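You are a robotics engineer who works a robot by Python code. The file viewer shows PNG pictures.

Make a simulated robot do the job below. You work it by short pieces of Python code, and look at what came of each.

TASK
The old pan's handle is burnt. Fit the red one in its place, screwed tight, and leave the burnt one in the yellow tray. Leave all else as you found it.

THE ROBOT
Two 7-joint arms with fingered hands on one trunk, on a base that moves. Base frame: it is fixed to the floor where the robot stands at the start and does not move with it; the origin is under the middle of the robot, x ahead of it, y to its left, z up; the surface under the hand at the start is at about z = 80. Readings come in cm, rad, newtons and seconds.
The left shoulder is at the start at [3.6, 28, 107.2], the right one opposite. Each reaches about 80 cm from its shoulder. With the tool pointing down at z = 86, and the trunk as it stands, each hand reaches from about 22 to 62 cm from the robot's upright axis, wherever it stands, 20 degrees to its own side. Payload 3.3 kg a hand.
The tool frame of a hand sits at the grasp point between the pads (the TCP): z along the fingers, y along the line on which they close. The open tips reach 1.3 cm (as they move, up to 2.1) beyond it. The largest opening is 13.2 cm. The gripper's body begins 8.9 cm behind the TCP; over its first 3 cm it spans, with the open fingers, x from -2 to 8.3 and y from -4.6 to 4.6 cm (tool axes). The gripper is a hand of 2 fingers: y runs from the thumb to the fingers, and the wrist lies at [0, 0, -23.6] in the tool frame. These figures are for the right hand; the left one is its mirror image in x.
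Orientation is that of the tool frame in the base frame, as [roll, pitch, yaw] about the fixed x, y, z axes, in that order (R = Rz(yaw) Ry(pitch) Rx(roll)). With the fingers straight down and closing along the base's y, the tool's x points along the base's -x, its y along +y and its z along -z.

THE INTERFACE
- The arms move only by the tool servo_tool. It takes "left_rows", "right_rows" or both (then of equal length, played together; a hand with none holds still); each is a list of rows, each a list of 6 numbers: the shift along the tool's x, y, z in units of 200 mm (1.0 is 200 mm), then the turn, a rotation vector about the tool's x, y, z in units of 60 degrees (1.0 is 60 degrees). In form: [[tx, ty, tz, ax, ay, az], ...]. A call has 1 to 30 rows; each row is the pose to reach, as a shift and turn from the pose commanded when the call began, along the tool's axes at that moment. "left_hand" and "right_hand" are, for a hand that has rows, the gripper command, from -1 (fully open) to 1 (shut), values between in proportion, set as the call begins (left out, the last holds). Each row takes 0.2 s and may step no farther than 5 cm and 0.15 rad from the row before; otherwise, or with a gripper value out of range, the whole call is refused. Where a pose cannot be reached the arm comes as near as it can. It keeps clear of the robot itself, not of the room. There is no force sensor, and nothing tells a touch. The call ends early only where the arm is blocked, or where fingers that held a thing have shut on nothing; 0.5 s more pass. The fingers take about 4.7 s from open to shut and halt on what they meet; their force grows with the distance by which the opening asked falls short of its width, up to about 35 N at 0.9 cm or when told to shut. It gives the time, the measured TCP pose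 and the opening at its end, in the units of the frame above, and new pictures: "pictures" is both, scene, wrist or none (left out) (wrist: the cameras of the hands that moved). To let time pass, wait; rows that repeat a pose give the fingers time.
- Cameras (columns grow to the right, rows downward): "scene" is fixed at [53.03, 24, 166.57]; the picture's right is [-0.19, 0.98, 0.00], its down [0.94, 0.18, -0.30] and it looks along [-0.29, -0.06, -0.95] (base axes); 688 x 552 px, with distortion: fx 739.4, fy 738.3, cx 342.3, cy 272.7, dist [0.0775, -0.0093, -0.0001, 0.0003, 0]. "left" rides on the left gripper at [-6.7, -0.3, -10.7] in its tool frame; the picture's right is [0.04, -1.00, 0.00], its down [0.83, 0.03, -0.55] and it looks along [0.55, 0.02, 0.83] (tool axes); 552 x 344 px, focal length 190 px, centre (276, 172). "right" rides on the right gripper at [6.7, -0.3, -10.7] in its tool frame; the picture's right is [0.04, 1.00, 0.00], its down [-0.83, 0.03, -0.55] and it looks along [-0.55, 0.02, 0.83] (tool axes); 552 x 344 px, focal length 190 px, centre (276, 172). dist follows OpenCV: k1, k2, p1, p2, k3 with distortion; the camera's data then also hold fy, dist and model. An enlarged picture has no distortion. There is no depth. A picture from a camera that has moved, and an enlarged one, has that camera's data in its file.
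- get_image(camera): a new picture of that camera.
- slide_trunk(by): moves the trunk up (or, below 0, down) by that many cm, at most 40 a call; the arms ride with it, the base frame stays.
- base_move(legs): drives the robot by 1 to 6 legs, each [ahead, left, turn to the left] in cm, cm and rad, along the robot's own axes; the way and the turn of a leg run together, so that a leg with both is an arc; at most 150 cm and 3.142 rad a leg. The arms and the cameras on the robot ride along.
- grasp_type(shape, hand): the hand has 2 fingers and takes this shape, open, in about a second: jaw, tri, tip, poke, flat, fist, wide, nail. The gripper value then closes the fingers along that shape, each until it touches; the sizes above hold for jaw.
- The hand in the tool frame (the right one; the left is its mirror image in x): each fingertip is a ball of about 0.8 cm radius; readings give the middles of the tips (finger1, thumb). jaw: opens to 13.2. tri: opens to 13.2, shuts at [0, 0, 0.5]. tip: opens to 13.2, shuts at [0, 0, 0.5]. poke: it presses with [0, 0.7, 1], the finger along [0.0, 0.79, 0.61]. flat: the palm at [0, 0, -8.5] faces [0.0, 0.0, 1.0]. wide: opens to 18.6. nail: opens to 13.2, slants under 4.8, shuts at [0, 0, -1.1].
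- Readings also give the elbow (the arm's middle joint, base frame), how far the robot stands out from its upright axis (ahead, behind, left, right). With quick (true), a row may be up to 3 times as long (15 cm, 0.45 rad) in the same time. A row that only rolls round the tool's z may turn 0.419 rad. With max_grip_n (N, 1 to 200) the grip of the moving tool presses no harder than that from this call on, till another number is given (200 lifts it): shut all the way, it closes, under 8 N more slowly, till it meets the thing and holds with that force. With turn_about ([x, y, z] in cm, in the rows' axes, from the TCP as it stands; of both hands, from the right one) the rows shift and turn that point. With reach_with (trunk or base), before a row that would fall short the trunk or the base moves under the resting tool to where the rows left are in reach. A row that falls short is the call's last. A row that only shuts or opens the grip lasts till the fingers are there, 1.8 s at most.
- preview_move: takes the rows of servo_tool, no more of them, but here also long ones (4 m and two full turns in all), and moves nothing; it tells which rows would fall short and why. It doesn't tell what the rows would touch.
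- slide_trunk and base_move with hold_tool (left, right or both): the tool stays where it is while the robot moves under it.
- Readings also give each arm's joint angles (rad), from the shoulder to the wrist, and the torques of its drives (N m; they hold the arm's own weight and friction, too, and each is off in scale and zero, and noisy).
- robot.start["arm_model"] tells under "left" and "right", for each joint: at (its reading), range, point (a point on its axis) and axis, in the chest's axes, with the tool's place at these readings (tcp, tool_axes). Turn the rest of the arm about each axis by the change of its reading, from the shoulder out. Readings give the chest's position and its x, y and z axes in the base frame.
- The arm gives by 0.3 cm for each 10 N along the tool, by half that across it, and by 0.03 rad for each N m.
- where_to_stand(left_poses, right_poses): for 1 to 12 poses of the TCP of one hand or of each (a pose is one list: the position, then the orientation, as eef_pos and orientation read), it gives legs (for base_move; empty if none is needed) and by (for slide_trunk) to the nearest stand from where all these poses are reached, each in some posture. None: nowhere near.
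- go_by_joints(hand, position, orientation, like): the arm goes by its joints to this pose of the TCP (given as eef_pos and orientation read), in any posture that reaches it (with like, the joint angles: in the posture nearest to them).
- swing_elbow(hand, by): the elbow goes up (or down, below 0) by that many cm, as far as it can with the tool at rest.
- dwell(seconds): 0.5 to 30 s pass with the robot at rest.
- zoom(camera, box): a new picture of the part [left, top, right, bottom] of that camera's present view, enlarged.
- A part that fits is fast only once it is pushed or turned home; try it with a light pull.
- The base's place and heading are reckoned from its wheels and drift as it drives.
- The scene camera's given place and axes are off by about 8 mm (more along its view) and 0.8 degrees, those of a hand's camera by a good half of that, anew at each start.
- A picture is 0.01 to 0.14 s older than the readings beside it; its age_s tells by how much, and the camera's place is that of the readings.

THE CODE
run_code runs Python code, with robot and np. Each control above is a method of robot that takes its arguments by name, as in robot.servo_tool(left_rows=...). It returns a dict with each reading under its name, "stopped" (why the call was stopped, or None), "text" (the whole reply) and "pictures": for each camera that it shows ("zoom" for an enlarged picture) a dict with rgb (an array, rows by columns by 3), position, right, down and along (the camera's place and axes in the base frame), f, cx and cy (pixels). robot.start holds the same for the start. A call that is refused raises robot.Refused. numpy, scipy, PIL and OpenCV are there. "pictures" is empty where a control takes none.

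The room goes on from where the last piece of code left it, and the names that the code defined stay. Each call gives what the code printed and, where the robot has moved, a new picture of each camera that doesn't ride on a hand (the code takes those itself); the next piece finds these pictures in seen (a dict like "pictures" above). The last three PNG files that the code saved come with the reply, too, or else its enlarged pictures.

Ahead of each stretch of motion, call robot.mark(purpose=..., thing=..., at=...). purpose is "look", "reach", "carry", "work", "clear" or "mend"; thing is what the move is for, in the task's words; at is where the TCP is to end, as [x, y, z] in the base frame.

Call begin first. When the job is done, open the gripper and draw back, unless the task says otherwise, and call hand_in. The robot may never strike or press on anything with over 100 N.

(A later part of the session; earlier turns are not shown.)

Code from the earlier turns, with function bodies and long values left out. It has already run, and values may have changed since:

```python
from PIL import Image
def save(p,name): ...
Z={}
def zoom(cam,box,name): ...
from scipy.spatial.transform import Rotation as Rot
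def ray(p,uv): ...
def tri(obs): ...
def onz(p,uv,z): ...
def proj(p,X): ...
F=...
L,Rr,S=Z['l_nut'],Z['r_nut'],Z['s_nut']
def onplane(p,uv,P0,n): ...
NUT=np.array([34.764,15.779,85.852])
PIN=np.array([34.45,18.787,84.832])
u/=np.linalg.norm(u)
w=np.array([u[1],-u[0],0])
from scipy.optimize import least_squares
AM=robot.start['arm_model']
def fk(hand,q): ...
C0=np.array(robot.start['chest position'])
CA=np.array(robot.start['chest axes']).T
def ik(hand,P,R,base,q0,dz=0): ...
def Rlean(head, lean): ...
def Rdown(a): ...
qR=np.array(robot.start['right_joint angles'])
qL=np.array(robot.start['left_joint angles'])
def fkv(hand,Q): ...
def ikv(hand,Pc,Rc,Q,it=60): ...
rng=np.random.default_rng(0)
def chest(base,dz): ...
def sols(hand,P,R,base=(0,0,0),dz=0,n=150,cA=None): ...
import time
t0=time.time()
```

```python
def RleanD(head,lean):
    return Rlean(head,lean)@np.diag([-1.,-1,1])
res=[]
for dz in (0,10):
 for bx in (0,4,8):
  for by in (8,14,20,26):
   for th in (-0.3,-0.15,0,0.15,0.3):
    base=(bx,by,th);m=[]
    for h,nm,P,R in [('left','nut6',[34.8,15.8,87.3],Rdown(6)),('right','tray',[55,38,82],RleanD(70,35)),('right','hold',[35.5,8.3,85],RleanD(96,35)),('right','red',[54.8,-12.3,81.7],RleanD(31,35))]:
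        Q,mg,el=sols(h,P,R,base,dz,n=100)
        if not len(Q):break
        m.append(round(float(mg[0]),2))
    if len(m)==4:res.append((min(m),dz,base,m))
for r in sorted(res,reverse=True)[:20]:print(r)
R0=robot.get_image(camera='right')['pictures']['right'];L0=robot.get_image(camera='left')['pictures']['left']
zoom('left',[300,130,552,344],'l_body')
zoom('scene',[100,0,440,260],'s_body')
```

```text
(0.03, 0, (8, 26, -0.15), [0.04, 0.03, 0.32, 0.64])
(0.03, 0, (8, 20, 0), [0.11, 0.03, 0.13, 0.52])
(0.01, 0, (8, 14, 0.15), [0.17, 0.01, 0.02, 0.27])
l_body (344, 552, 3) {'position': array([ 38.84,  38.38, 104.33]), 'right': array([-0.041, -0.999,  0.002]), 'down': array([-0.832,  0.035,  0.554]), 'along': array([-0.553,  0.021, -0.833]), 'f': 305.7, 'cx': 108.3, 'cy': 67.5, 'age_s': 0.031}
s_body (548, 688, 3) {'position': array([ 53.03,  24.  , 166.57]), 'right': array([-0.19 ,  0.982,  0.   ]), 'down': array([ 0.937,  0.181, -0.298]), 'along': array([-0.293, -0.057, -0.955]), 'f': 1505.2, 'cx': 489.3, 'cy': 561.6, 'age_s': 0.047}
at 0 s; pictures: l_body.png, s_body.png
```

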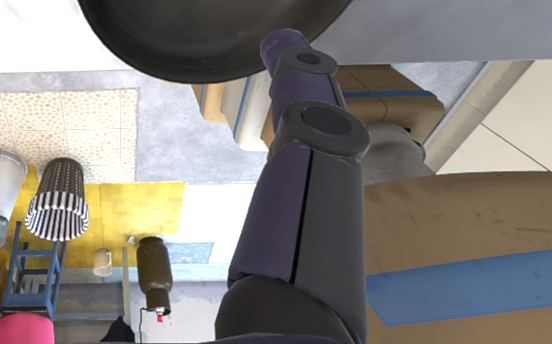

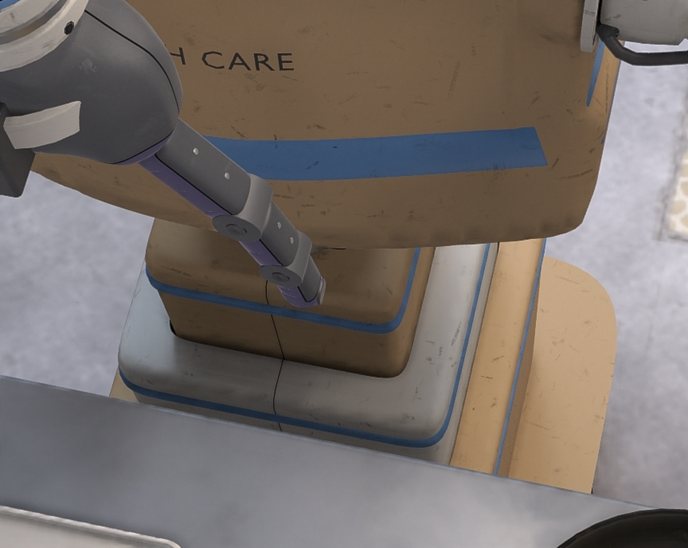

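```python
def fam(hand,P,R,base=(0,0,0),dz=0,k=5,cA=None):
    Q,mg,el=sols(hand,P,R,base,dz,n=600,cA=cA);out=[]
    for q,m,e in zip(Q,mg,el):
        if all(np.abs(q-o[0]).max()>0.9 for o in out):out.append((q,m,e))
    for q,m,e in out[:k]:print('      ',q.round(2),round(m,2),e.round(0))
    return out
for dz in (0,12):
  for base in [(0,0,0),(0,-10,0)]:
    print('dz',dz,'base',base)
    for h,nm,P,R in [('right','holdD35',[35.5,8.3,85],RleanD(96,35)),('right','holdU45',[35.5,8.3,85],Rlean(96,45)),('right','redD35',[54.8,-12.3,81.7],RleanD(31,35)),('right','redU45',[54.8,-12.3,81.7],Rlean(31,45)),('left','nut6',[34.8,15.8,87.3],Rdown(6))]:
        print('   ',nm);fam(h,P,R,base,dz,k=3)
```

```text
dz 0 base (0, 0, 0)
    holdD35
       [ 1.78  0.12 -1.64  1.65 -0.89  0.19 -0.04] 0.52 [ 32. -29. 111.]
       [ 2.27 -0.1  -2.4   1.72  0.04  0.33  0.4 ] 0.16 [ 28. -23. 122.]
    holdU45
       [ 1.32  0.17 -1.08  1.65 -1.26 -0.06  2.79] 0.21 [ 31. -31.  99.]
       [ 2.17  0.01 -2.44  1.77  0.17  0.24 -2.86] 0.13 [ 30. -27. 120.]
    redD35
       [ 1.85  0.44 -1.91  1.63 -0.82 -0.2   0.63] 0.65 [ 30. -38. 112.]
       [ 0.76 -0.17 -0.35  1.61  0.97 -1.78 -2.6 ] 0.23 [ 23. -22.  87.]
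       [ 0.66 -0.3  -0.03  1.69  0.04 -1.74 -2.02] 0.11 [ 21. -20.  86.]
    redU45
       [ 1.88  0.52 -2.08  1.8  -0.53 -0.39 -2.53] 0.48 [ 29. -41. 112.]
       [ 1.29  0.57 -1.17  1.74 -1.03 -0.6  -2.89] 0.11 [ 28. -42.  99.]
       [ 0.69 -0.3  -0.21  1.68  1.37 -1.62 -0.01] 0.1 [ 22. -19.  86.]
    nut6
       [ 2.35  0.29 -2.08  2.   -1.03  0.5  -1.36] 0.43 [ 26.  34. 125.]
dz 0 base (0, -10, 0)
    holdD35
       [ 1.8  -0.24 -1.68  1.24 -0.86  0.27 -0.05] 0.16 [ 31. -29. 111.]
       [ 2.2  -0.39 -2.37  1.35  0.05  0.45  0.58] 0.01 [ 27. -25. 119.]
    holdU45
       [ 1.41 -0.15 -1.21  1.28 -1.13 -0.08  2.74] 0.26 [ 31. -31. 102.]
       [ 2.02 -0.2  -2.2   1.45 -0.07  0.3  -2.81] 0.19 [ 30. -30. 116.]
    redD35
       [ 1.78  0.14 -1.8   1.41 -0.93 -0.24  0.71] 0.54 [ 32. -40. 111.]
       [ 0.92 -0.3  -0.06  1.28 -1.37 -1.54 -0.52] 0.1 [ 26. -30.  91.]
       [ 0.72 -0.33 -0.35  1.51  0.22 -1.62 -1.87] 0.07 [ 22. -28.  87.]
    redU45
       [ 1.8   0.22 -1.94  1.62 -0.69 -0.45 -2.38] 0.62 [ 32. -42. 111.]
       [ 0.8  -0.1  -0.31  1.53 -1.17 -1.29  2.65] 0.3 [ 24. -34.  87.]
       [ 0.59 -0.29 -0.23  1.65 -0.4  -1.44  1.73] 0.11 [ 19. -29.  85.]
    nut6
       [ 2.41  0.59 -2.19  2.1  -1.13  0.46 -1.62] 0.34 [ 23.  32. 124.]
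       [-0.9   2.49  1.2   2.08 -1.35  0.41 -1.65] 0.08 [ 24.  33. 120.]
dz 12 base (0, 0, 0)
    holdD35
       [ 1.4   0.1  -1.59  1.49 -0.92 -0.04 -0.37] 0.5 [ 32. -28. 112.]
       [ 1.92 -0.15 -2.47  1.58 -0.01  0.18  0.2 ] 0.09 [ 31. -22. 125.]
    holdU45
       [ 1.14  0.2  -1.31  1.5  -0.98 -0.1   2.51] 0.49 [ 29. -31. 106.]
    redD35
       [ 1.45  0.44 -1.78  1.45 -0.68 -0.38  0.31] 0.79 [ 30. -38. 113.]
       [ 0.95  0.36 -0.87  1.38 -1.01 -0.75 -0.23] 0.46 [ 26. -37. 103.]
       [ 0.57 -0.08 -0.03  1.42 -0.84 -1.28 -1.18] 0.32 [ 20. -26.  95.]
    redU45
       [ 0.56  0.24 -0.42  1.53 -0.77 -0.89  2.33] 0.64 [ 19. -34.  95.]
       [ 1.62  0.42 -2.26  1.59 -0.18 -0.45 -2.7 ] 0.3 [ 31. -38. 117.]
       [ 0.39 -0.24  0.13  1.56 -0.52 -1.17  1.43] 0.16 [ 15. -22.  93.]
    nut6
       [ 1.99  0.27 -2.11  1.96 -1.04  0.14 -1.4 ] 0.42 [ 31.  33. 127.]
dz 12 base (0, -10, 0)
    holdD35
       [ 1.43 -0.28 -1.65  1.05 -0.88  0.06 -0.39] 0.13 [ 30. -28. 113.]
       [ 1.01 -0.4  -0.74  0.83 -1.28 -0.7  -1.05] 0.0 [ 25. -25. 105.]
    holdU45
       [ 1.31 -0.13 -1.6   1.17 -0.74  0.04  2.66] 0.27 [ 30. -32. 110.]
       [ 0.88 -0.3  -0.69  0.98 -1.23 -0.61  1.99] 0.1 [ 24. -28. 102.]
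       [ 1.74 -0.32 -2.44  1.26  0.09  0.22 -2.9 ] 0.08 [ 30. -27. 120.]
    redD35
       [ 1.26  0.15 -1.44  1.2  -0.84 -0.58  0.16] 0.55 [ 30. -40. 109.]
       [ 0.77 -0.03 -0.57  1.23 -0.74 -1.1  -0.75] 0.37 [ 24. -36.  98.]
       [ 1.72 -0.04 -2.35  1.29 -0.44 -0.2   0.88] 0.22 [ 32. -35. 119.]
    redU45
       [ 0.73  0.13 -0.8   1.39 -0.51 -0.91  2.45] 0.54 [ 22. -40.  97.]
       [ 1.55  0.14 -2.14  1.41 -0.35 -0.51 -2.56] 0.43 [ 32. -40. 115.]
       [ 0.45 -0.2  -0.33  1.43 -0.15 -1.07  1.54] 0.2 [ 16. -31.  94.]
    nut6
       [ 2.01  0.6  -2.18  2.06 -1.09  0.09 -1.64] 0.38 [ 27.  32. 127.]
       [-1.13  2.54  0.97  2.06 -1.1   0.09 -1.65] 0.02 [ 27.  32. 127.]
at 0 s; pictures: none, as the robot has not moved
```

```python
ST=dict(robot.start)
def cA_now():return np.array(ST['chest position']),np.array(ST['chest axes']).T
def pose(h):return np.array(ST[h+'_eef_pos']),Rot.from_euler('xyz',ST[h+'_orientation']).as_matrix()
def rpy(R):return [float(a) for a in Rot.from_matrix(R).as_euler('xyz')]
def showpath(h,qa,qb,n=11):
    c,A=cA_now();Q=np.linspace(qa,qb,n);p,r,pts,_=fkv(h,Q)
    for i in range(n):print('  tcp',(A@p[i]+c).round(0),'z',(A@r[i][:,2]).round(2),'wrist',(A@pts[i,5]+c).round(0),'elbow',(A@pts[i,3]+c).round(0))
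RH=RleanD(96,35)
G=NUT-7.3*u;G[2]=84.3
Ppre=G-RH[:,2]*1.0-RH[:,2]*5+[0,0,4]
print(Ppre)
o=fam('right',Ppre,RH,cA=cA_now());qRpre=o[0][0];showpath('right',qR,qRpre)
PLpre=np.array([33.5,19,95.]);o=fam('left',PLpre,Rdown(6),cA=cA_now());qLpre=o[0][0];showpath('left',qL,qLpre)
```

```text
[35.882  5.096 93.215]
       [ 2.05  0.23 -1.69  1.74 -0.82  0.41  0.09] 0.63 [ 30. -32. 118.]
       [ 2.49  0.02 -2.41  1.79  0.1   0.51  0.47] 0.15 [ 24. -27. 128.]
  tcp [ 28.   4. 114.] z [ 0.  0. -1.] wrist [ 28.   4. 138.] elbow [ 18. -17. 130.]
  tcp [ 26.   6. 113.] z [-0.21  0.12 -0.97] wrist [ 31.   3. 136.] elbow [ 20. -18. 129.]
  tcp [ 24.   9. 112.] z [-0.37  0.25 -0.9 ] wrist [ 33.   3. 134.] elbow [ 22. -20. 129.]
  tcp [ 24.  11. 112.] z [-0.46  0.38 -0.81] wrist [ 35.   2. 131.] elbow [ 23. -21. 128.]
  tcp [ 25.  13. 111.] z [-0.49  0.49 -0.72] wrist [ 37.   1. 128.] elbow [ 24. -23. 127.]
  tcp [ 27.  14. 110.] z [-0.46  0.58 -0.67] wrist [ 38.  -0. 125.] elbow [ 26. -24. 126.]
  tcp [ 29.  14. 107.] z [-0.41  0.65 -0.64] wrist [ 39.  -1. 123.] elbow [ 27. -26. 124.]
  tcp [ 31.  13. 104.] z [-0.33  0.68 -0.65] wrist [ 39.  -3. 120.] elbow [ 28. -27. 123.]
  tcp [ 33.  11. 101.] z [-0.24  0.68 -0.69] wrist [ 39.  -5. 117.] elbow [ 29. -29. 122.]
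  tcp [34.  9. 97.] z [-0.15  0.64 -0.75] wrist [ 38.  -6. 115.] elbow [ 30. -30. 120.]
  tcp [36.  5. 93.] z [-0.06  0.57 -0.82] wrist [ 37.  -8. 113.] elbow [ 30. -32. 118.]
       [ 2.59  0.39 -2.08  2.03 -1.09  0.72 -1.45] 0.38 [ 21.  37. 129.]
  tcp [32. 38. 94.] z [ 0.  0. -1.] wrist [ 32.  38. 118.] elbow [ 12.  47. 128.]
  tcp [31. 41. 94.] z [ 0.11 -0.17 -0.98] wrist [ 28.  45. 118.] elbow [  6.  51. 124.]
  tcp [30. 41. 93.] z [ 0.19 -0.36 -0.91] wrist [ 26.  50. 115.] elbow [  3.  55. 119.]
  tcp [31. 38. 92.] z [ 0.22 -0.55 -0.8 ] wrist [ 26.  51. 111.] elbow [  3.  57. 113.]
  tcp [33. 32. 92.] z [ 0.18 -0.71 -0.68] wrist [ 28.  49. 108.] elbow [  6.  57. 108.]
  tcp [33. 25. 93.] z [ 0.07 -0.8  -0.6 ] wrist [ 32.  44. 107.] elbow [ 11.  56. 106.]
  tcp [33. 19. 94.] z [-0.07 -0.8  -0.6 ] wrist [ 35.  38. 108.] elbow [ 17.  54. 106.]
  tcp [31. 15. 94.] z [-0.19 -0.7  -0.68] wrist [ 36.  32. 111.] elbow [ 22.  51. 110.]
  tcp [30. 13. 94.] z [-0.23 -0.53 -0.82] wrist [ 36.  26. 113.] elbow [ 24.  47. 116.]
  tcp [31. 15. 94.] z [-0.16 -0.28 -0.95] wrist [ 35.  21. 116.] elbow [ 24.  42. 122.]
  tcp [33. 19. 95.] z [-0. -0. -1.] wrist [ 33.  19. 119.] elbow [ 21.  37. 129.]
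at 0 s; pictures: none, as the robot has not moved
```

```python
CMD={h:pose(h) for h in ('left','right')}
def upd(r,hands=('left','right')):
    ST.update({k:v for k,v in r.items() if k!='pictures'})
    print('t',r.get('time'),'stopped',r['stopped'])
    for h in hands:
        P,R=pose(h)
        print(h,P,'dP',(P-CMD[h][0]).round(2),'dR',np.degrees(Rot.from_matrix(R@CMD[h][1].T).as_rotvec()).round(1),'gap',ST[h+'_finger_gap'],'tips',ST[h+'_fingertips'])
        print('   q',ST[h+'_joint angles'],'tau',ST[h+'_joint torques'])
    return r
def gcmd(gap):return float(np.clip(1-2*gap/13.2,-1,1))
def rows_of(h,poses):
    P0,R0=CMD[h]
    return [[float(v) for v in np.r_[R0.T@(np.array(P)-P0)/20,Rot.from_matrix(R0.T@R).as_rotvec()/(np.pi/3)]] for P,R in poses]
def servo(left=None,right=None,lg=None,rg=None,quiet=False,**kw):
    a={}
    for h,ps,g in (('left',left,lg),('right',right,rg)):
        if ps is not None:
            a[h+'_rows']=rows_of(h,ps)
            if g is not None:a[h+'_hand']=gcmd(g)
    r=robot.servo_tool(**a,**kw)
    hs=[h for h,ps in (('left',left),('right',right)) if ps is not None]
    for h,ps in (('left',left),('right',right)):
        if ps is not None:CMD[h]=(np.array(ps[-1][0],float),ps[-1][1])
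    if r['stopped']:print(r['text'])
    return upd(r,hs)
def line(A,B,n,ease=True):
    (P0,R0),(P1,R1)=A,B;rv=Rot.from_matrix(R1@R0.T).as_rotvec();out=[]
    for i in range(1,n+1):
        s=i/n
        if ease:s=0.5*s+0.5*s*s*(3-2*s)
        out.append((np.array(P0)+(np.array(P1)-P0)*s,Rot.from_rotvec(rv*s).as_matrix()@R0))
    return out
def gbj(h,P,R,like):
    r=robot.go_by_joints(hand=h,position=[float(v) for v in P],orientation=rpy(R),like=[float(v) for v in like])
    CMD[h]=(np.array(P,float),R)
    if r['stopped']:print(r['text'])
    return upd(r,[h])
def mark(p,t,P):robot.mark(purpose=p,thing=t,at=[round(float(v),2) for v in P])
def shot(cam,name,k=2):
    p=robot.get_image(camera=cam)['pictures'][cam];Z[name]=p
    im=Image.fromarray(p['rgb']);im.resize((im.width*k,im.height*k),Image.LANCZOS).save(name+'.png');return p
G=NUT-7.0*u;G[2]=84.45
Ppre=G-RH[:,2]*7
mark('reach','burnt handle',G-RH[:,2])
r=gbj('right',Ppre,RH,qRpre);print(r['text'])
shot('right','r1')
```

```text
t 3.6 stopped None
right [36.01  4.77 90.2 ] dP [ 0.1  -0.05  0.02] dR [0.1 0.2 0.1] gap 13.2 tips [[0.07, 7.46, 0.46], [0.09, -7.47, 0.51]]
   q [1.974, 0.251, -1.691, 1.785, -0.82, 0.33, 0.061] tau [14.47, 1.73, 5.88, -2.16, 0.82, -0.17, 0.06]
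time: 3.6
left_eef_pos: [32.14, 38.64, 93.56]
left_orientation: [-3.14, -0.002, 3.141]
left_finger_gap: 13.18
left_shape: jaw
left_fingertips: [[-0.03, 7.39, 0.5], [0.04, -7.55, 0.5]]
left_joint angles: [-0.208, 2.379, 0.456, 2.103, -1.154, 0.667, -2.155]
left_joint torques: [7.78, 6.22, 3.96, -3.36, 0.0, 0.02, 0.04]
left_elbow: [11.99, 47.13, 127.54]
right_eef_pos: [36.01, 4.77, 90.2]
right_orientation: [3.138, 0.613, -1.467]
right_finger_gap: 13.2
right_shape: jaw
right_fingertips: [[0.07, 7.46, 0.46], [0.09, -7.47, 0.51]]
right_joint angles: [1.974, 0.251, -1.691, 1.785, -0.82, 0.33, 0.061]
right_joint torques: [14.47, 1.73, 5.88, -2.16, 0.82, -0.17, 0.06]
right_elbow: [31.05, -32.66, 116.28]
trunk travel left (down, up): [-35.4, 40.7]
robot x, y, heading: [0.22, 0.08, 0.001]
stands out: [44.4, 28.0, 55.0, 37.6]
chest position: [1.98, 0.22, 107.2]
chest axes: [[0.997, -0.0001, -0.0775], [0.0, 1.0, -0.0013], [0.0775, 0.0013, 0.997]]
at 4 s; pictures: scene, r1.png
```

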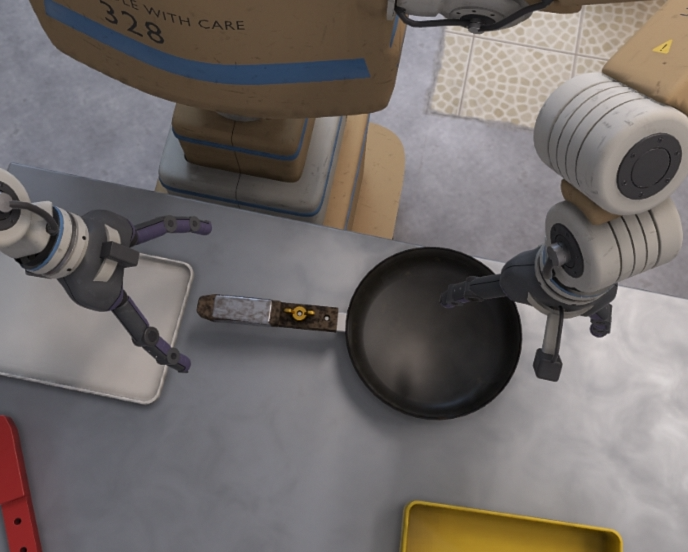

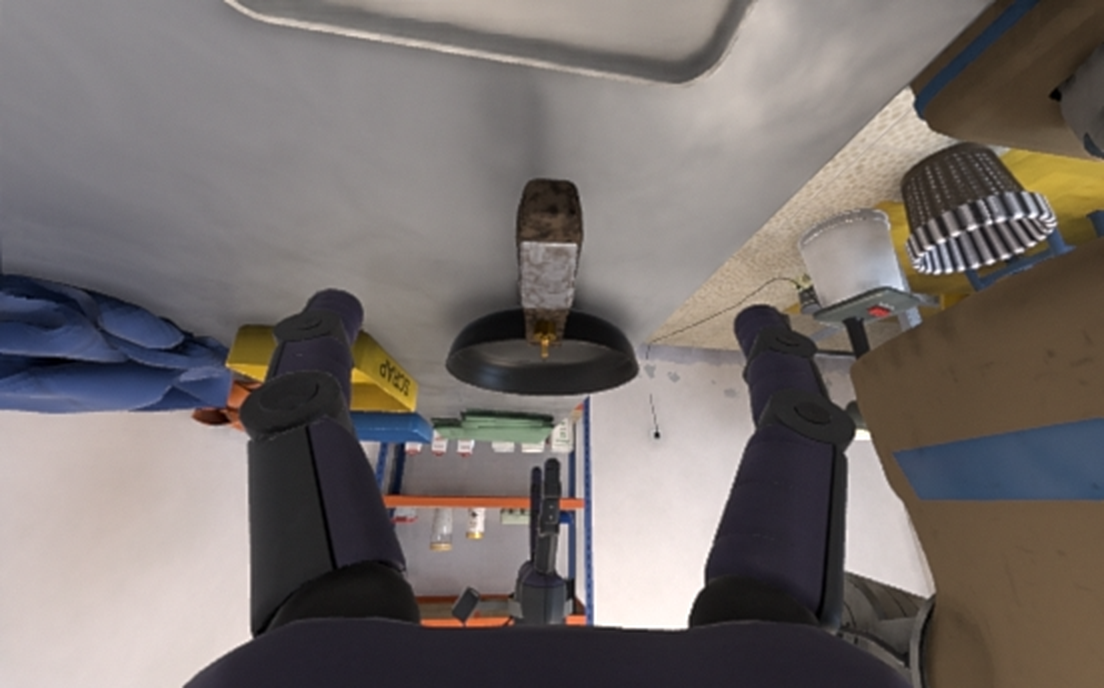

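```python
p=zoom('right',[190,82,360,188],'r1_h')
p=zoom('right',[242,146,302,184],'r1_n')
for nm,X in [('nut',NUT),('pin',PIN),('cn',[33.041,19.803,84.819]),('cf',[35.616,20.121,84.81]),('wing',[34.598,17.078,86.598])]:print(nm,proj(p,X))
for X in ([34.578,6.348,85.2],[36.968,6.498,85.2],[35.738,4.572,85.2]):print(proj(Z['r1_h'],X))
zoom('scene',[120,200,350,384],'s1')
```

```text
r1_h (344, 552, 3) {'position': array([37.4 , -6.59, 94.95]), 'right': array([-0.99 , -0.138, -0.022]), 'down': array([-0.07 ,  0.358,  0.931]), 'along': array([-0.121,  0.923, -0.364]), 'f': 617.2, 'cx': 279.2, 'cy': 292.1, 'age_s': 0.046}
r1_n (344, 552, 3) {'position': array([37.4 , -6.59, 94.95]), 'right': array([-0.99 , -0.138, -0.022]), 'down': array([-0.07 ,  0.358,  0.931]), 'along': array([-0.121,  0.923, -0.364]), 'f': 1721.8, 'cx': 312.2, 'cy': 235.4, 'age_s': 0.046}
nut [292.211 216.067]
pin [289.363 227.701]
cn [365.838 255.172]
cf [209.594 250.602]
wing [290.814 296.726]
[326.728 126.707]
[233.277 120.61 ]
[293.099  74.254]
s1 (548, 688, 3) {'position': array([ 53.03,  24.  , 166.57]), 'right': array([-0.19 ,  0.982,  0.   ]), 'down': array([ 0.937,  0.181, -0.298]), 'along': array([-0.293, -0.057, -0.955]), 'f': 2201.0, 'cx': 661.1, 'cy': 216.4, 'age_s': 0.041}
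at 4 s; pictures: r1_h.png, r1_n.png, s1.png
```

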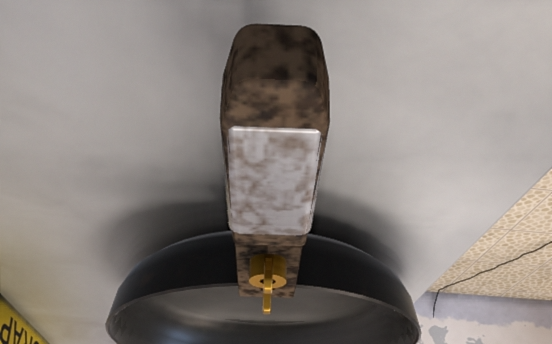

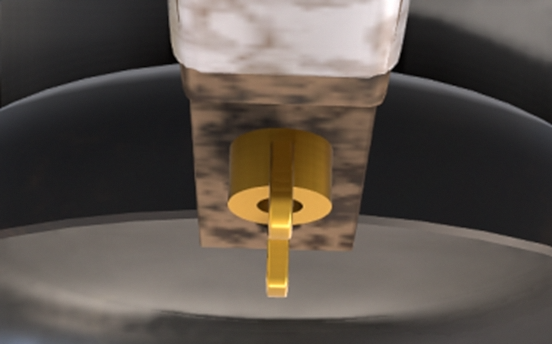

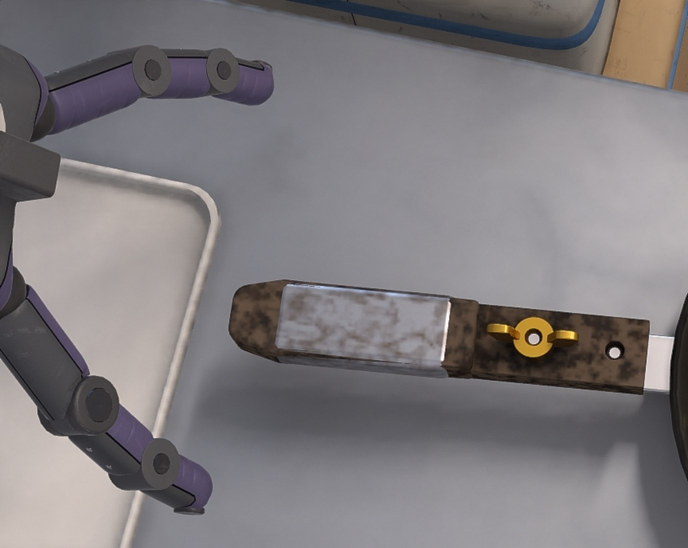

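```python
PG=G-RH[:,2]*1.0
r=servo(right=line(CMD['right'],(PG,RH),10),rg=4.4)
shot('right','r2')
zoom('scene',[150,240,350,400],'s2')
```

```text
t 5.9 stopped None
right [35.58  8.35 85.31] dP [0.03 0.1  0.04] dR [0.1 0.2 0.1] gap 4.29 tips [[-0.03, 3.05, 0.46], [0.03, -3.02, 0.46]]
   q [1.866, 0.129, -1.738, 1.707, -0.775, 0.22, 0.033] tau [14.43, 1.44, 5.78, -1.43, 0.9, -0.16, 0.05]
s2 (548, 688, 3) {'position': array([ 53.03,  24.  , 166.57]), 'right': array([-0.19 ,  0.982,  0.   ]), 'down': array([ 0.937,  0.181, -0.298]), 'along': array([-0.293, -0.057, -0.955]), 'f': 2533.7, 'cx': 658.5, 'cy': 112.0, 'age_s': 0.037}
at 6 s; pictures: scene, r2.png, s2.png
```

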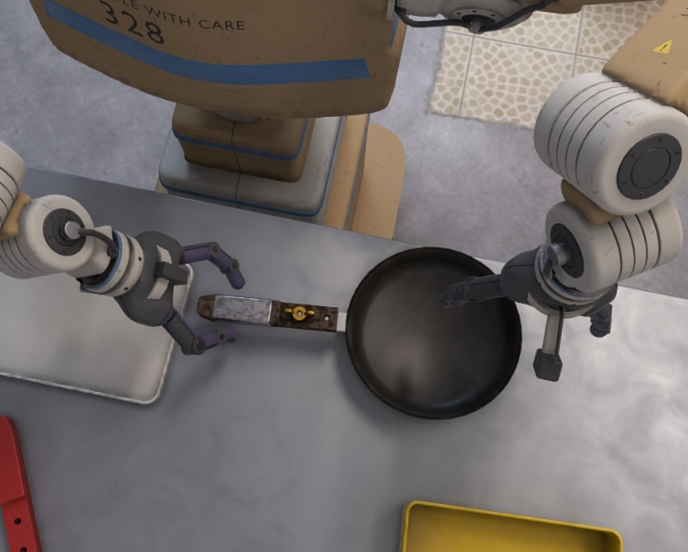

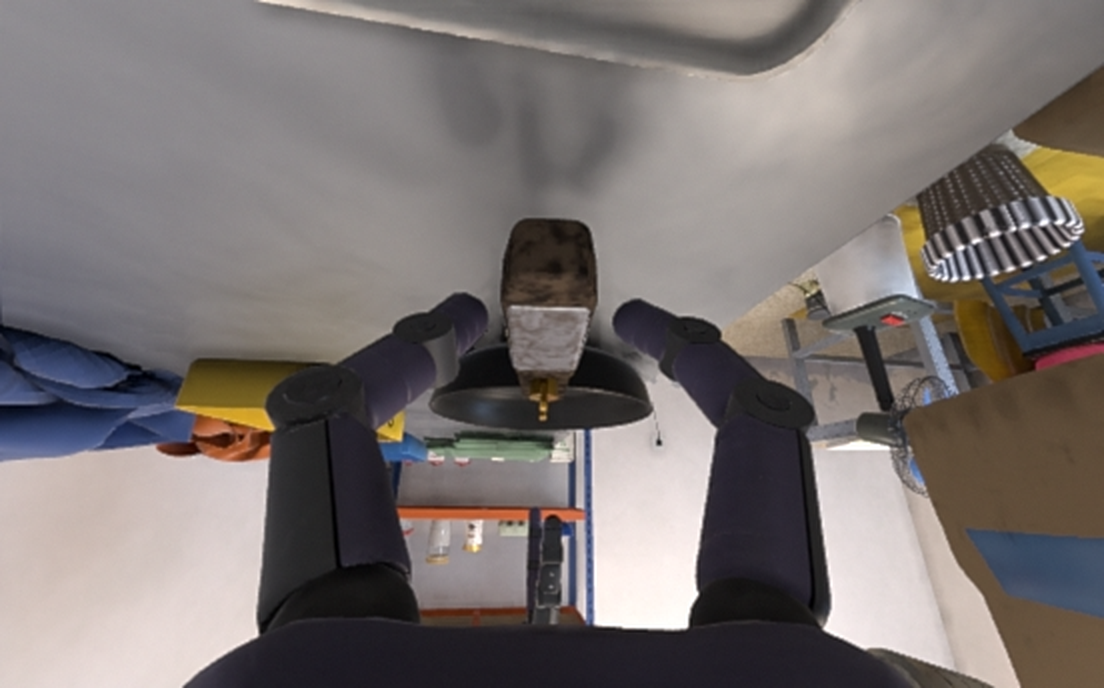

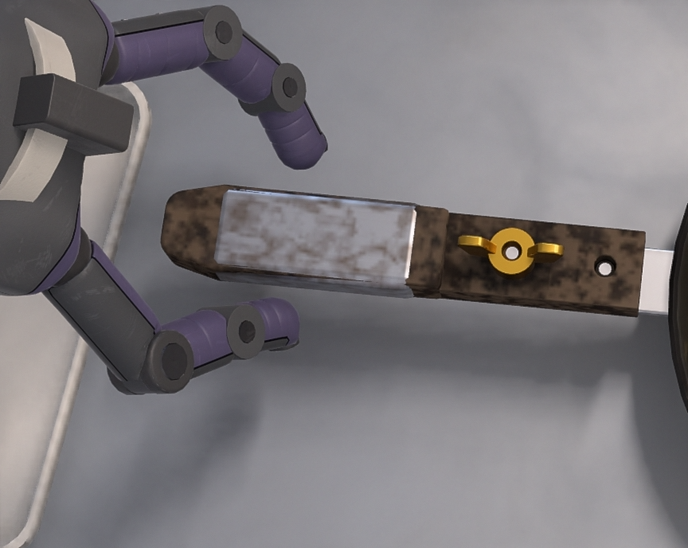

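```python
from PIL import ImageDraw
def tips(h):
    P,R=pose(h);return [P+R@np.array(t) for t in ST[h+'_fingertips']]
_zoom=zoom
def zoom(cam,box,name,k=1):
    p=dict(robot.zoom(camera=cam,box=[int(b) for b in box])['pictures']['zoom']);p['cam']=cam
    p['poses']={h:pose(h) for h in ('left','right')};p['tips']={h:tips(h) for h in ('left','right')}
    Z[name]=p;im=Image.fromarray(p['rgb'])
    if k!=1:im=im.resize((im.width*k,im.height*k),Image.LANCZOS)
    im.save(name+'.png');return p
def overlay(name,pts=(),balls=(),k=2,p=None,gamma=1.0,lines=()):
    p=p or Z[name];im=Image.fromarray((255*(p['rgb']/255.)**gamma).astype('uint8'));im=im.resize((im.width*k,im.height*k),Image.LANCZOS);d=ImageDraw.Draw(im)
    for X in pts:
        a,b=proj(p,X)*k;d.line([a-6,b,a+6,b],fill=(0,255,0));d.line([a,b-6,a,b+6],fill=(0,255,0))
    for Ls in lines:
        d.line([tuple(proj(p,X)*k) for X in Ls],fill=(0,255,0))
    for X in balls:
        v=X-p['position'];v/=np.linalg.norm(v);e1=np.cross(v,[0.3,0.2,1]);e1/=np.linalg.norm(e1);e2=np.cross(v,e1)
        d.line([tuple(proj(p,X+0.85*(np.cos(t)*e1+np.sin(t)*e2))*k) for t in np.linspace(0,2*np.pi,40)],fill=(0,255,255))
    im.save(name+'.png')
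zoom('right',[205,130,345,217],'r2_f');overlay('r2_f',[NUT],tips('right'),gamma=0.7)
zoom('right',[242,182,302,220],'r2_n');print(proj(Z['r2_n'],NUT))
zoom('scene',[190,255,310,351],'s2_f');overlay('s2_f',[NUT],tips('right'),k=1,gamma=0.7)
```

```text
[294.347 161.004]
at 6 s; pictures: r2_f.png, r2_n.png, s2_f.png
```

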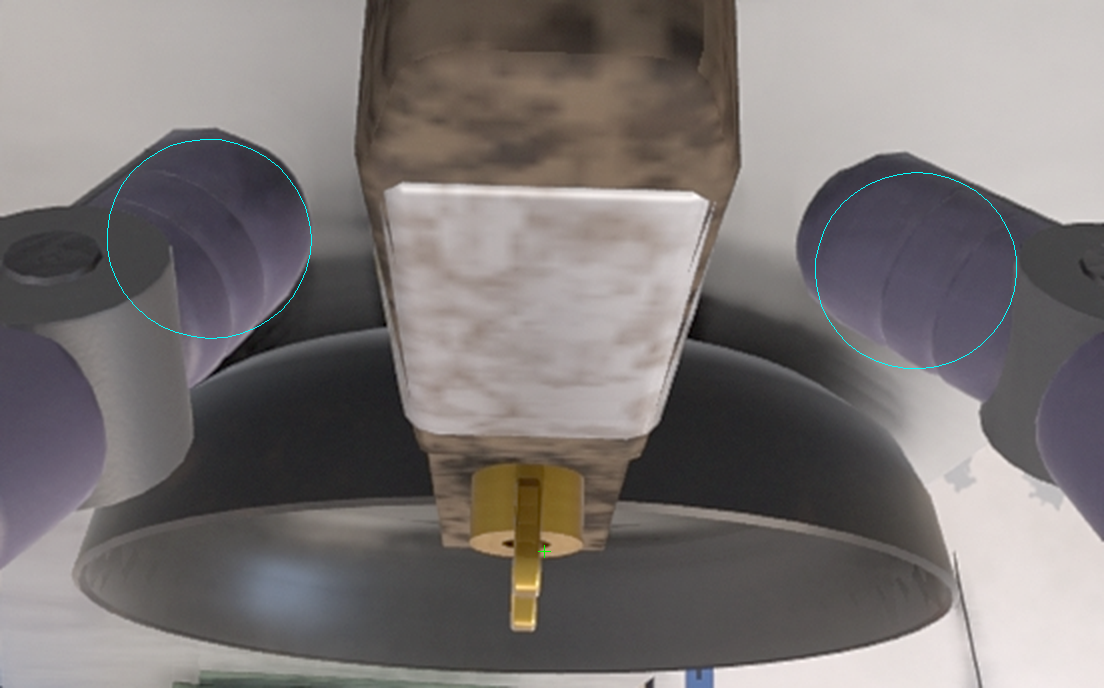

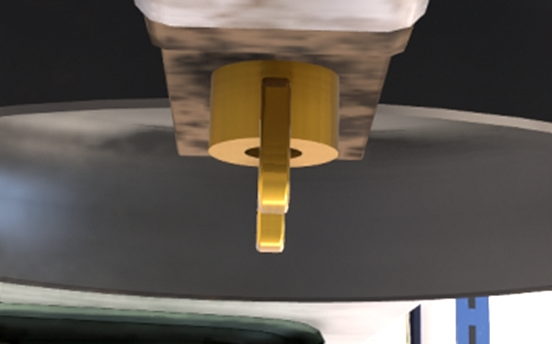

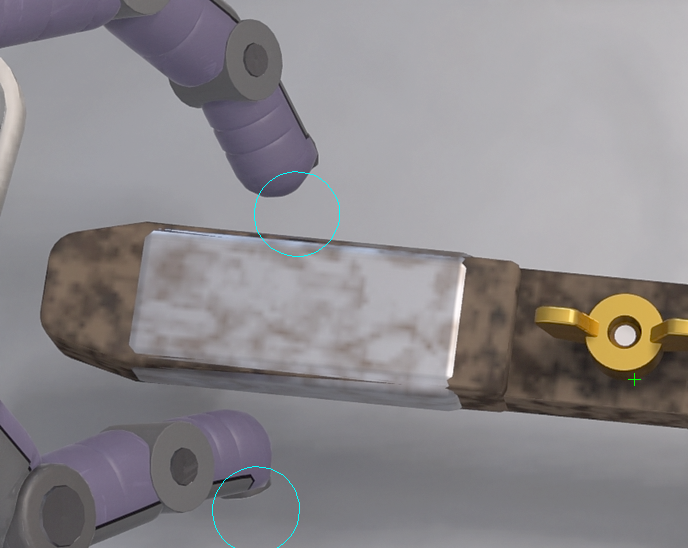

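```python
VIEW={'s_nut':('scene',0),'s_red':('scene',0),'s1':('scene',0),'s2_f':('scene',0),'s_yel':('scene',0),'l_nut':('left',1),'l_f1':('left',1),'l_f2':('left',1),'r_nut':('right',2),'r_red':('right',2),'r_yel':('right',2),'r1_n':('right',3),'r2_n':('right',4),'r2_f':('right',4)}
OBS=[]
for k,v in F.items():
    for n,uv in zip(['s_nut','l_nut','r_nut'],v):OBS.append((k,n,uv,1.5))
OBS+=[('nut','r1_n',(280,205),1.5),('c_near','r1_n',(353,250),1.5),('c_far','r1_n',(200,247),1.5),('nut','r2_n',(274,152),1.5),('c_near','r2_n',(363,160),1.5),('c_far','r2_n',(178,155),1.5),
 ('rh1','s_red',(81,427),1.5),('rh1','r_red',(323,239),1.5),('rh2','s_red',(104,532),1.5),('rh2','r_red',(357,276),1.5),('ty','s_yel',(628,483),4),('ty','r_yel',(437,131),3)]
T=tips('right')
KN=[(T[0],'s2_f',(271,153),5,0),(T[1],'s2_f',(228,452),5,0),(T[0],'r2_f',(449,127.5),3,1),(T[1],'r2_f',(104.5,116),3,1)]
MOUNT={c:np.zeros(6) for c in ('scene','left','right')}
def cor(p,cam=None,e=None):
    e=MOUNT[cam or p['cam']] if e is None else e
    A=np.c_[p['right'],p['down'],p['along']];q=dict(p)
    q['position']=p['position']+A@e[:3];B=A@Rot.from_rotvec(e[3:]).as_matrix()
    q['right'],q['down'],q['along']=B.T;return q
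def ba(verbose=True):
    names=sorted({o[0] for o in OBS});nv=max(v[1] for v in VIEW.values())+1;cams=list(MOUNT)
    X0=np.array([tri([(Z[o[1]],o[2]) for o in OBS if o[0]==n])[0] for n in names])
    sg=np.array([[.5,.5,1.0,.009,.009,.009],[.27,.27,.35,.005,.005,.005],[.27,.27,.35,.005,.005,.005]]);sv=np.array([.04]*3+[.0015]*3)
    def f(x):
        M=x[:18].reshape(3,6);V=x[18:18+6*nv].reshape(nv,6);X=x[18+6*nv:].reshape(-1,3);r=[]
        for k,n,uv,s in OBS:
            c,v=VIEW[n];i=cams.index(c);r+=list((proj(cor(Z[n],e=M[i]*sg[i]+V[v]*sv*(v>0)),X[names.index(k)])-uv)/s)
        for P,n,uv,s,own in KN:
            c,v=VIEW[n];i=cams.index(c);r+=list((proj(cor(Z[n],e=M[i]*sg[i]+V[v]*sv*(v>0)*(1-own)),P)-uv)/s)
        return np.r_[r,x[:18+6*nv]]
    s=least_squares(f,np.r_[np.zeros(18+6*nv),X0.ravel()]);sd=np.sqrt(np.diag(np.linalg.inv(s.jac.T@s.jac)))[18+6*nv:].reshape(-1,3)
    for i,c in enumerate(cams):MOUNT[c]=s.x[6*i:6*i+6]*sg[i];print(c,MOUNT[c][:3],np.degrees(MOUNT[c][3:]))
    X=dict(zip(names,s.x[18+6*nv:].reshape(-1,3)))
    for n,d in zip(names,sd):print(n,X[n],d)
    print('max res',np.abs(s.fun).max(),'cost',s.cost);return X
PT=ba()
```

```text
scene [-0.045  0.432  1.466] [-0.481  0.228 -0.599]
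left [ 0.18  -0.187  0.191] [ 0.061 -0.18   0.05 ]
right [ 0.066  0.091 -0.296] [-0.116  0.035  0.115]
c_far [35.727 20.353 84.893] [0.056 0.074 0.078]
c_near [33.157 20.043 84.894] [0.058 0.072 0.076]
nut [34.875 15.994 85.825] [0.049 0.066 0.068]
pin [34.541 19.002 84.875] [0.056 0.072 0.084]
rh1 [61.653 -8.551 81.257] [0.193 0.172 0.319]
rh2 [64.222 -7.032 81.213] [0.202 0.173 0.322]
ty [50.411 52.686 84.006] [0.214 0.322 0.367]
max res 1.4658450308401874 cost 9.34505123887888
at 6 s; pictures: none, as the robot has not moved
```

```python
NUT=PT['nut'];PIN=PT['pin'];u=PIN-NUT;u[2]=0;u/=np.linalg.norm(u);w=np.array([u[1],-u[0],0]);print(np.degrees(np.arctan2(u[1],u[0])))
G=NUT-5.8*u;G[2]=84.5
PG=G-RH[:,2]*0.46-np.array([0.03,0.08,0.04])
r=servo(right=line(CMD['right'],(PG,RH),3),rg=3.6)
r=servo(right=[CMD['right']],rg=0)
zoom('right',[205,130,345,217],'r3_f',2)
zoom('right',[242,182,302,220],'r3_n')
zoom('scene',[215,255,355,367],'s3_f')
```

```text
96.33058216660234
t 7.0 stopped None
right [35.37 10.01 84.89] dP [-0.14  0.12  0.05] dR [0.1 0.2 0.1] gap 3.58 tips [[-0.01, 2.86, 0.6], [-0.01, -2.69, 0.52]]
   q [1.854, 0.073, -1.74, 1.655, -0.773, 0.213, 0.033] tau [14.16, 1.41, 5.77, -1.9, 0.94, -0.14, 0.0]
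t 8.4 stopped None
right [35.51  9.96 84.78] dP [-0.    0.07 -0.06] dR [0.1 0.2 0.1] gap 2.62 tips [[0.05, 1.8, 0.36], [0.0, -2.07, 0.31]]
   q [1.852, 0.073, -1.742, 1.655, -0.771, 0.211, 0.033] tau [15.45, 1.75, 6.15, -1.87, 1.11, -0.05, 0.02]
at 8 s; pictures: scene, r3_f.png, r3_n.png, s3_f.png
```

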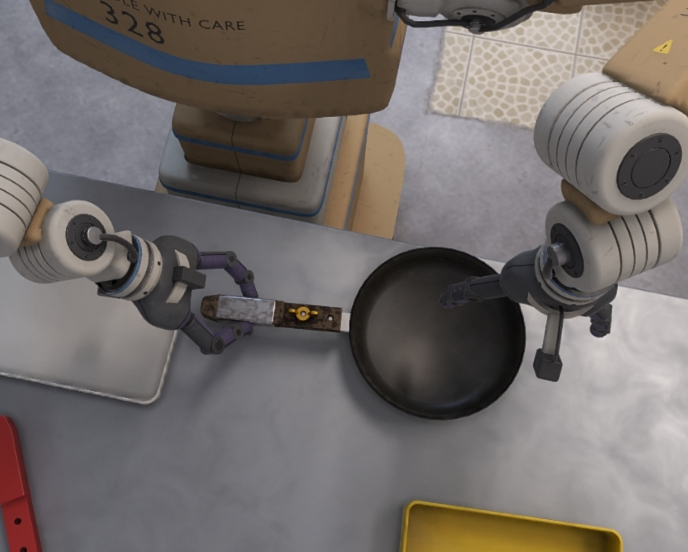

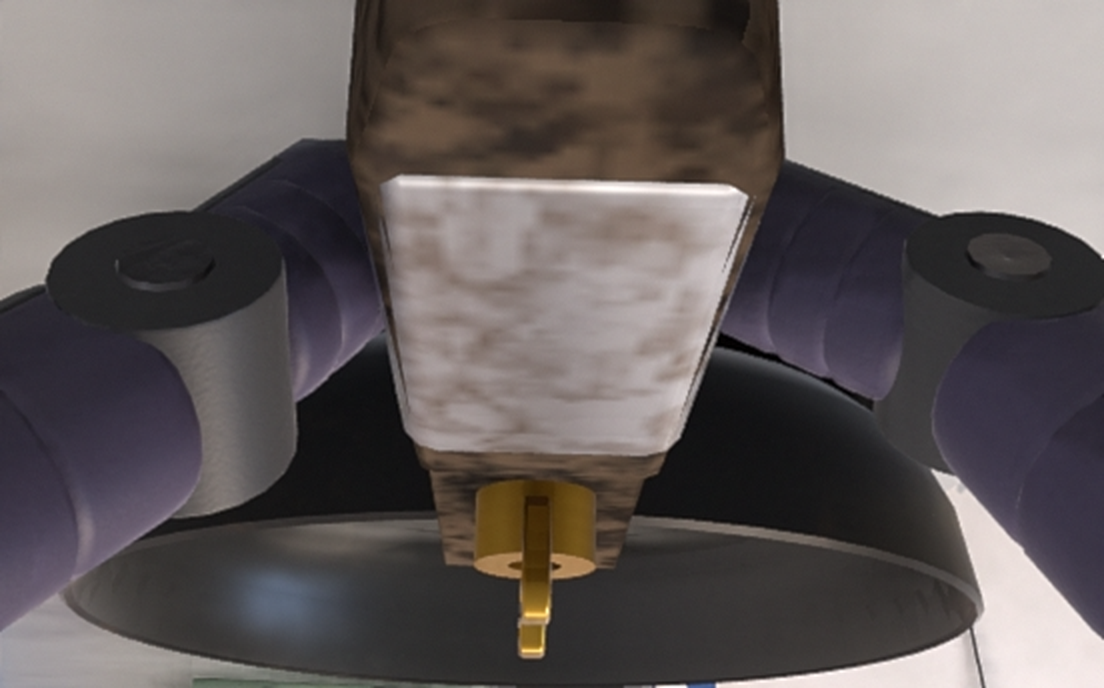

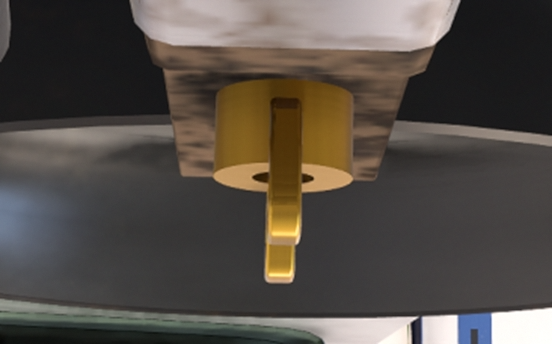

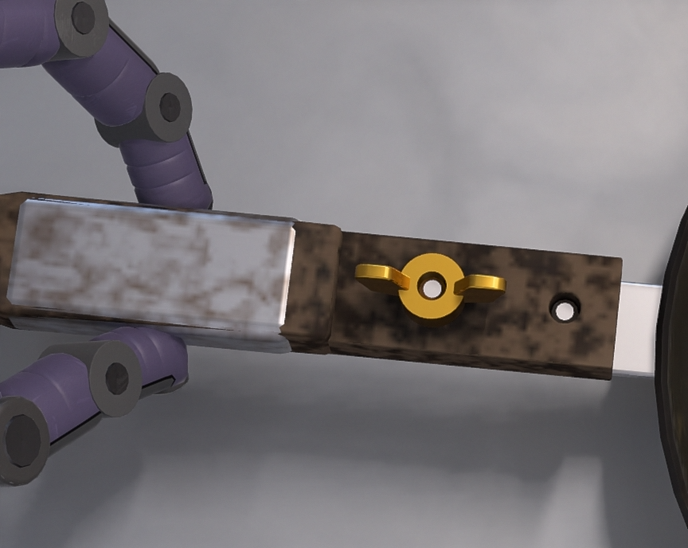

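```python
print(tri([(cor(Z['s3_f']),(431,286)),(cor(Z['r3_n']),(283,177))]),onz(cor(Z['s3_f']),(431,286),NUT[2]),onz(cor(Z['s3_f']),(566,306),PIN[2]))
NUT0,PIN0=NUT.copy(),PIN.copy()
NUT=onz(cor(Z['s3_f']),(431,286),NUT[2]);PIN=onz(cor(Z['s3_f']),(566,306),PIN[2])
PLpre=np.array([34.3,24,94.]);o=fam('left',PLpre,Rdown(6),cA=cA_now());qLpre=[x[0] for x in o if x[0][0]>1][0]
showpath('left',np.array(ST['left_joint angles']),qLpre)
mark('reach','wing nut',NUT+[0,0,0.8])
r=gbj('left',PLpre,Rdown(6),qLpre)
shot('left','l2')
```

```text
(array([34.843, 16.402, 85.836]), [0.01, 0.01]) [34.83  16.4   85.825] [34.454 19.418 84.875]
       [ 2.61  0.51 -2.19  2.06 -1.11  0.68 -1.58] 0.35 [ 20.  40. 128.]
       [-0.76  2.55  1.3   2.03 -1.45  0.61 -1.64] 0.02 [ 23.  42. 124.]
  tcp [32. 39. 94.] z [-0.  0. -1.] wrist [ 32.  38. 117.] elbow [ 12.  47. 128.]
  tcp [31. 42. 94.] z [ 0.1  -0.15 -0.98] wrist [ 28.  45. 117.] elbow [  6.  51. 125.]
  tcp [30. 42. 93.] z [ 0.18 -0.34 -0.93] wrist [ 26.  50. 115.] elbow [  3.  55. 120.]
  tcp [31. 39. 91.] z [ 0.21 -0.52 -0.83] wrist [ 26.  51. 111.] elbow [  3.  57. 114.]
  tcp [32. 34. 91.] z [ 0.18 -0.67 -0.72] wrist [ 28.  49. 108.] elbow [  5.  57. 109.]
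  tcp [33. 28. 91.] z [ 0.08 -0.76 -0.65] wrist [ 31.  45. 106.] elbow [ 10.  57. 106.]
  tcp [32. 22. 92.] z [-0.05 -0.76 -0.64] wrist [ 34.  40. 107.] elbow [ 15.  55. 107.]
  tcp [32. 18. 92.] z [-0.16 -0.68 -0.72] wrist [ 35.  34. 109.] elbow [ 20.  52. 110.]
  tcp [31. 17. 92.] z [-0.19 -0.51 -0.84] wrist [ 36.  29. 112.] elbow [ 23.  49. 115.]
  tcp [32. 19. 92.] z [-0.13 -0.27 -0.95] wrist [ 35.  25. 114.] elbow [ 23.  45. 122.]
  tcp [34. 24. 94.] z [ 0. -0. -1.] wrist [ 34.  24. 118.] elbow [ 20.  40. 128.]
Traceback (most recent call last):
  File "code19", line 8, in <module>
    r=gbj('left',PLpre,Rdown(6),qLpre)
  File "code13", line 35, in gbj
    r=robot.go_by_joints(hand=h,position=[float(v) for v in P],orientation=rpy(R),like=[float(v) for v in like])
Refused: it found no way there; nothing moved
at 8 s; pictures: scene
```

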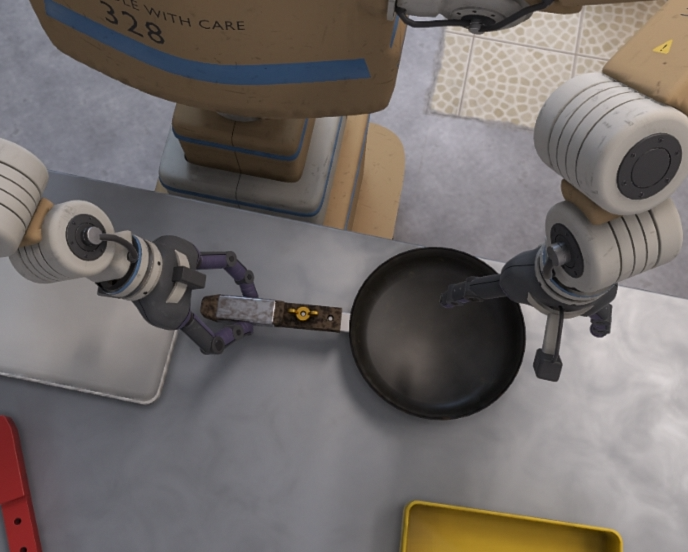

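```python
PN=NUT+[0,0,0.85]
r=robot.preview_move(left_rows=rows_of('left',[(np.array([34.3,24,94.]),Rdown(6)),(PN+[0,0,3],Rdown(6)),(PN,Rdown(6)),(PN,Rdown(96)),(PN,Rdown(176))]));print(r['text'])
def pathclear(h,qa,qb):
    c,A=cA_now();Q=np.linspace(qa,qb,41);p,r,pts,_=fkv(h,Q)
    T=np.array([[(A@(p[i]+r[i]@np.array(t))+c) for t in ([0,8.3,1],[0,-8.3,1])] for i in range(41)]).reshape(-1,3)
    Pr,Rr_=pose('right');B=[(Pr+Rr_@np.array(t),rad) for t,rad in (([0,0,-12],5.5),([0,0,-17],5),([0,0,-23.6],7),([0,5,-3.5],1.5),([0,-5,-3.5],1.5))]
    return T[:,2].min().round(1),min(np.linalg.norm(T-b,axis=1).min()-rad for b,rad in B).round(1)
for P in ([34.3,24,94],[34.5,22,99],[35,24,101],[35,20,103],[36,28,100]):
    o=fam('left',P,Rdown(6),cA=cA_now(),k=0);q=[x[0] for x in o if x[0][0]>1][0]
    print(P,q,pathclear('left',np.array(ST['left_joint angles']),q))
```

```text
left hand would fall short: row 2, 3, 4, 5 (row 2: joint 2, 5 at its end (1 is at the shoulder); short by 7.8 cm and 0.0 rad; another posture of the arm reaches the last pose; with reach_with the robot looks for a place from which the rows are in reach)
left fingertips at the last pose, as now bent (base frame): [[34.2, 8.9, 86.4], [35.2, 23.8, 86.4]]
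[34.3, 24, 94] [ 2.615  0.507 -2.192  2.065 -1.109  0.686 -1.583] (np.float64(84.0), np.float64(2.3))
[34.5, 22, 99] [ 2.699  0.421 -2.153  1.935 -1.167  0.848 -1.633] (np.float64(85.8), np.float64(2.4))
[35, 24, 101] [ 2.742  0.434 -2.194  1.867 -1.242  0.9   -1.771] (np.float64(85.8), np.float64(3.9))
[35, 20, 103] [ 2.753  0.314 -2.15   1.775 -1.231  0.98  -1.723] (np.float64(86.7), np.float64(3.2))
[36, 28, 100] [ 2.756  0.494 -2.31   1.856 -1.243  0.866 -1.897] (np.float64(84.6), np.float64(5.0))
at 8 s; pictures: scene
```

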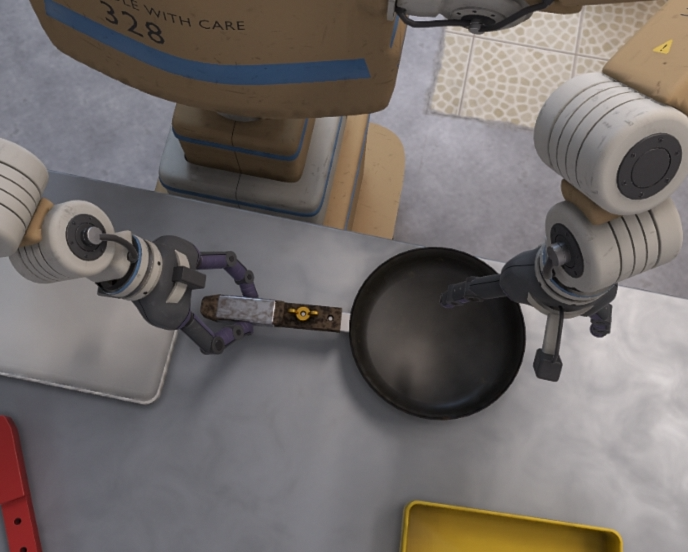

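```python
r=servo(left=line(CMD['left'],(np.array([33,35.5,98.]),Rdown(6)),9),lg=4.8)
def pathclear(h,qa,qb):
    c,A=cA_now();Q=np.linspace(qa,qb,41);p,r,pts,_=fkv(h,Q)
    T=np.array([[(A@(p[i]+r[i]@np.array(t))+c) for t in ([0,4,1],[0,-4,1],[0,6.8,-3.5],[0,-6.8,-3.5])] for i in range(41)]).reshape(-1,3)
    Pr,Rr_=pose('right');B=[(Pr+Rr_@np.array(t),rad) for t,rad in (([0,0,-12],5.5),([0,0,-17],5),([0,0,-23.6],7),([0,5,-3.5],1.5),([0,-5,-3.5],1.5))]
    return T[:,2].min().round(1),min(np.linalg.norm(T-b,axis=1).min()-rad for b,rad in B).round(1)
for P in ([34.5,22,94],[34.5,20,95],[34.5,24,95]):
    o=fam('left',P,Rdown(6),cA=cA_now(),k=0);q=[x[0] for x in o if x[0][0]>1][0]
    print(P,q,pathclear('left',np.array(ST['left_joint angles']),q))
```

```text
t 11.3 stopped None
left [32.88 35.42 98.15] dP [-0.12 -0.08  0.15] dR [-0.2  0.  -0. ] gap 4.83 tips [[0.01, 3.19, 0.46], [0.01, -3.26, 0.41]]
   q [-0.185, 2.501, 0.555, 2.025, -1.171, 0.824, -2.009] tau [8.03, 5.12, 3.53, -3.86, 0.0, 0.03, 0.03]
[34.5, 22, 94] [ 2.61   0.445 -2.186  2.044 -1.06   0.697 -1.527] (np.float64(90.4), np.float64(4.0))
[34.5, 20, 95] [ 2.561  0.416 -2.07   1.999 -1.146  0.715 -1.511] (np.float64(91.0), np.float64(3.3))
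[34.5, 24, 95] [ 2.625  0.505 -2.177  2.036 -1.14   0.714 -1.611] (np.float64(90.3), np.float64(5.7))
at 11 s; pictures: scene
```

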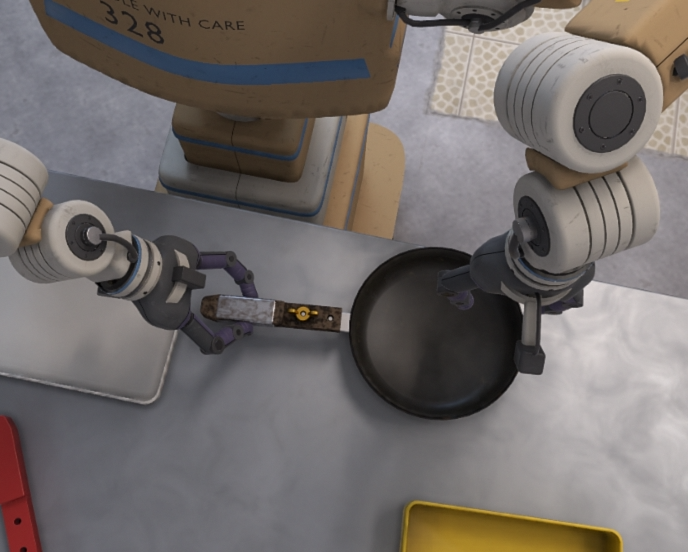

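```python
PLpre=np.array([34.5,22.5,94.])
r=gbj('left',PLpre,Rdown(6),[2.61,0.46,-2.186,2.044,-1.07,0.697,-1.54])
shot('left','l2');shot('right','r4')
```

```text
Traceback (most recent call last):
  File "code22", line 3, in <module>
    r=gbj('left',PLpre,Rdown(6),[2.61,0.46,-2.186,2.044,-1.07,0.697,-1.54])
  File "code13", line 35, in gbj
    r=robot.go_by_joints(hand=h,position=[float(v) for v in P],orientation=rpy(R),like=[float(v) for v in like])
Refused: it found no way there; nothing moved
at 11 s; pictures: scene
```

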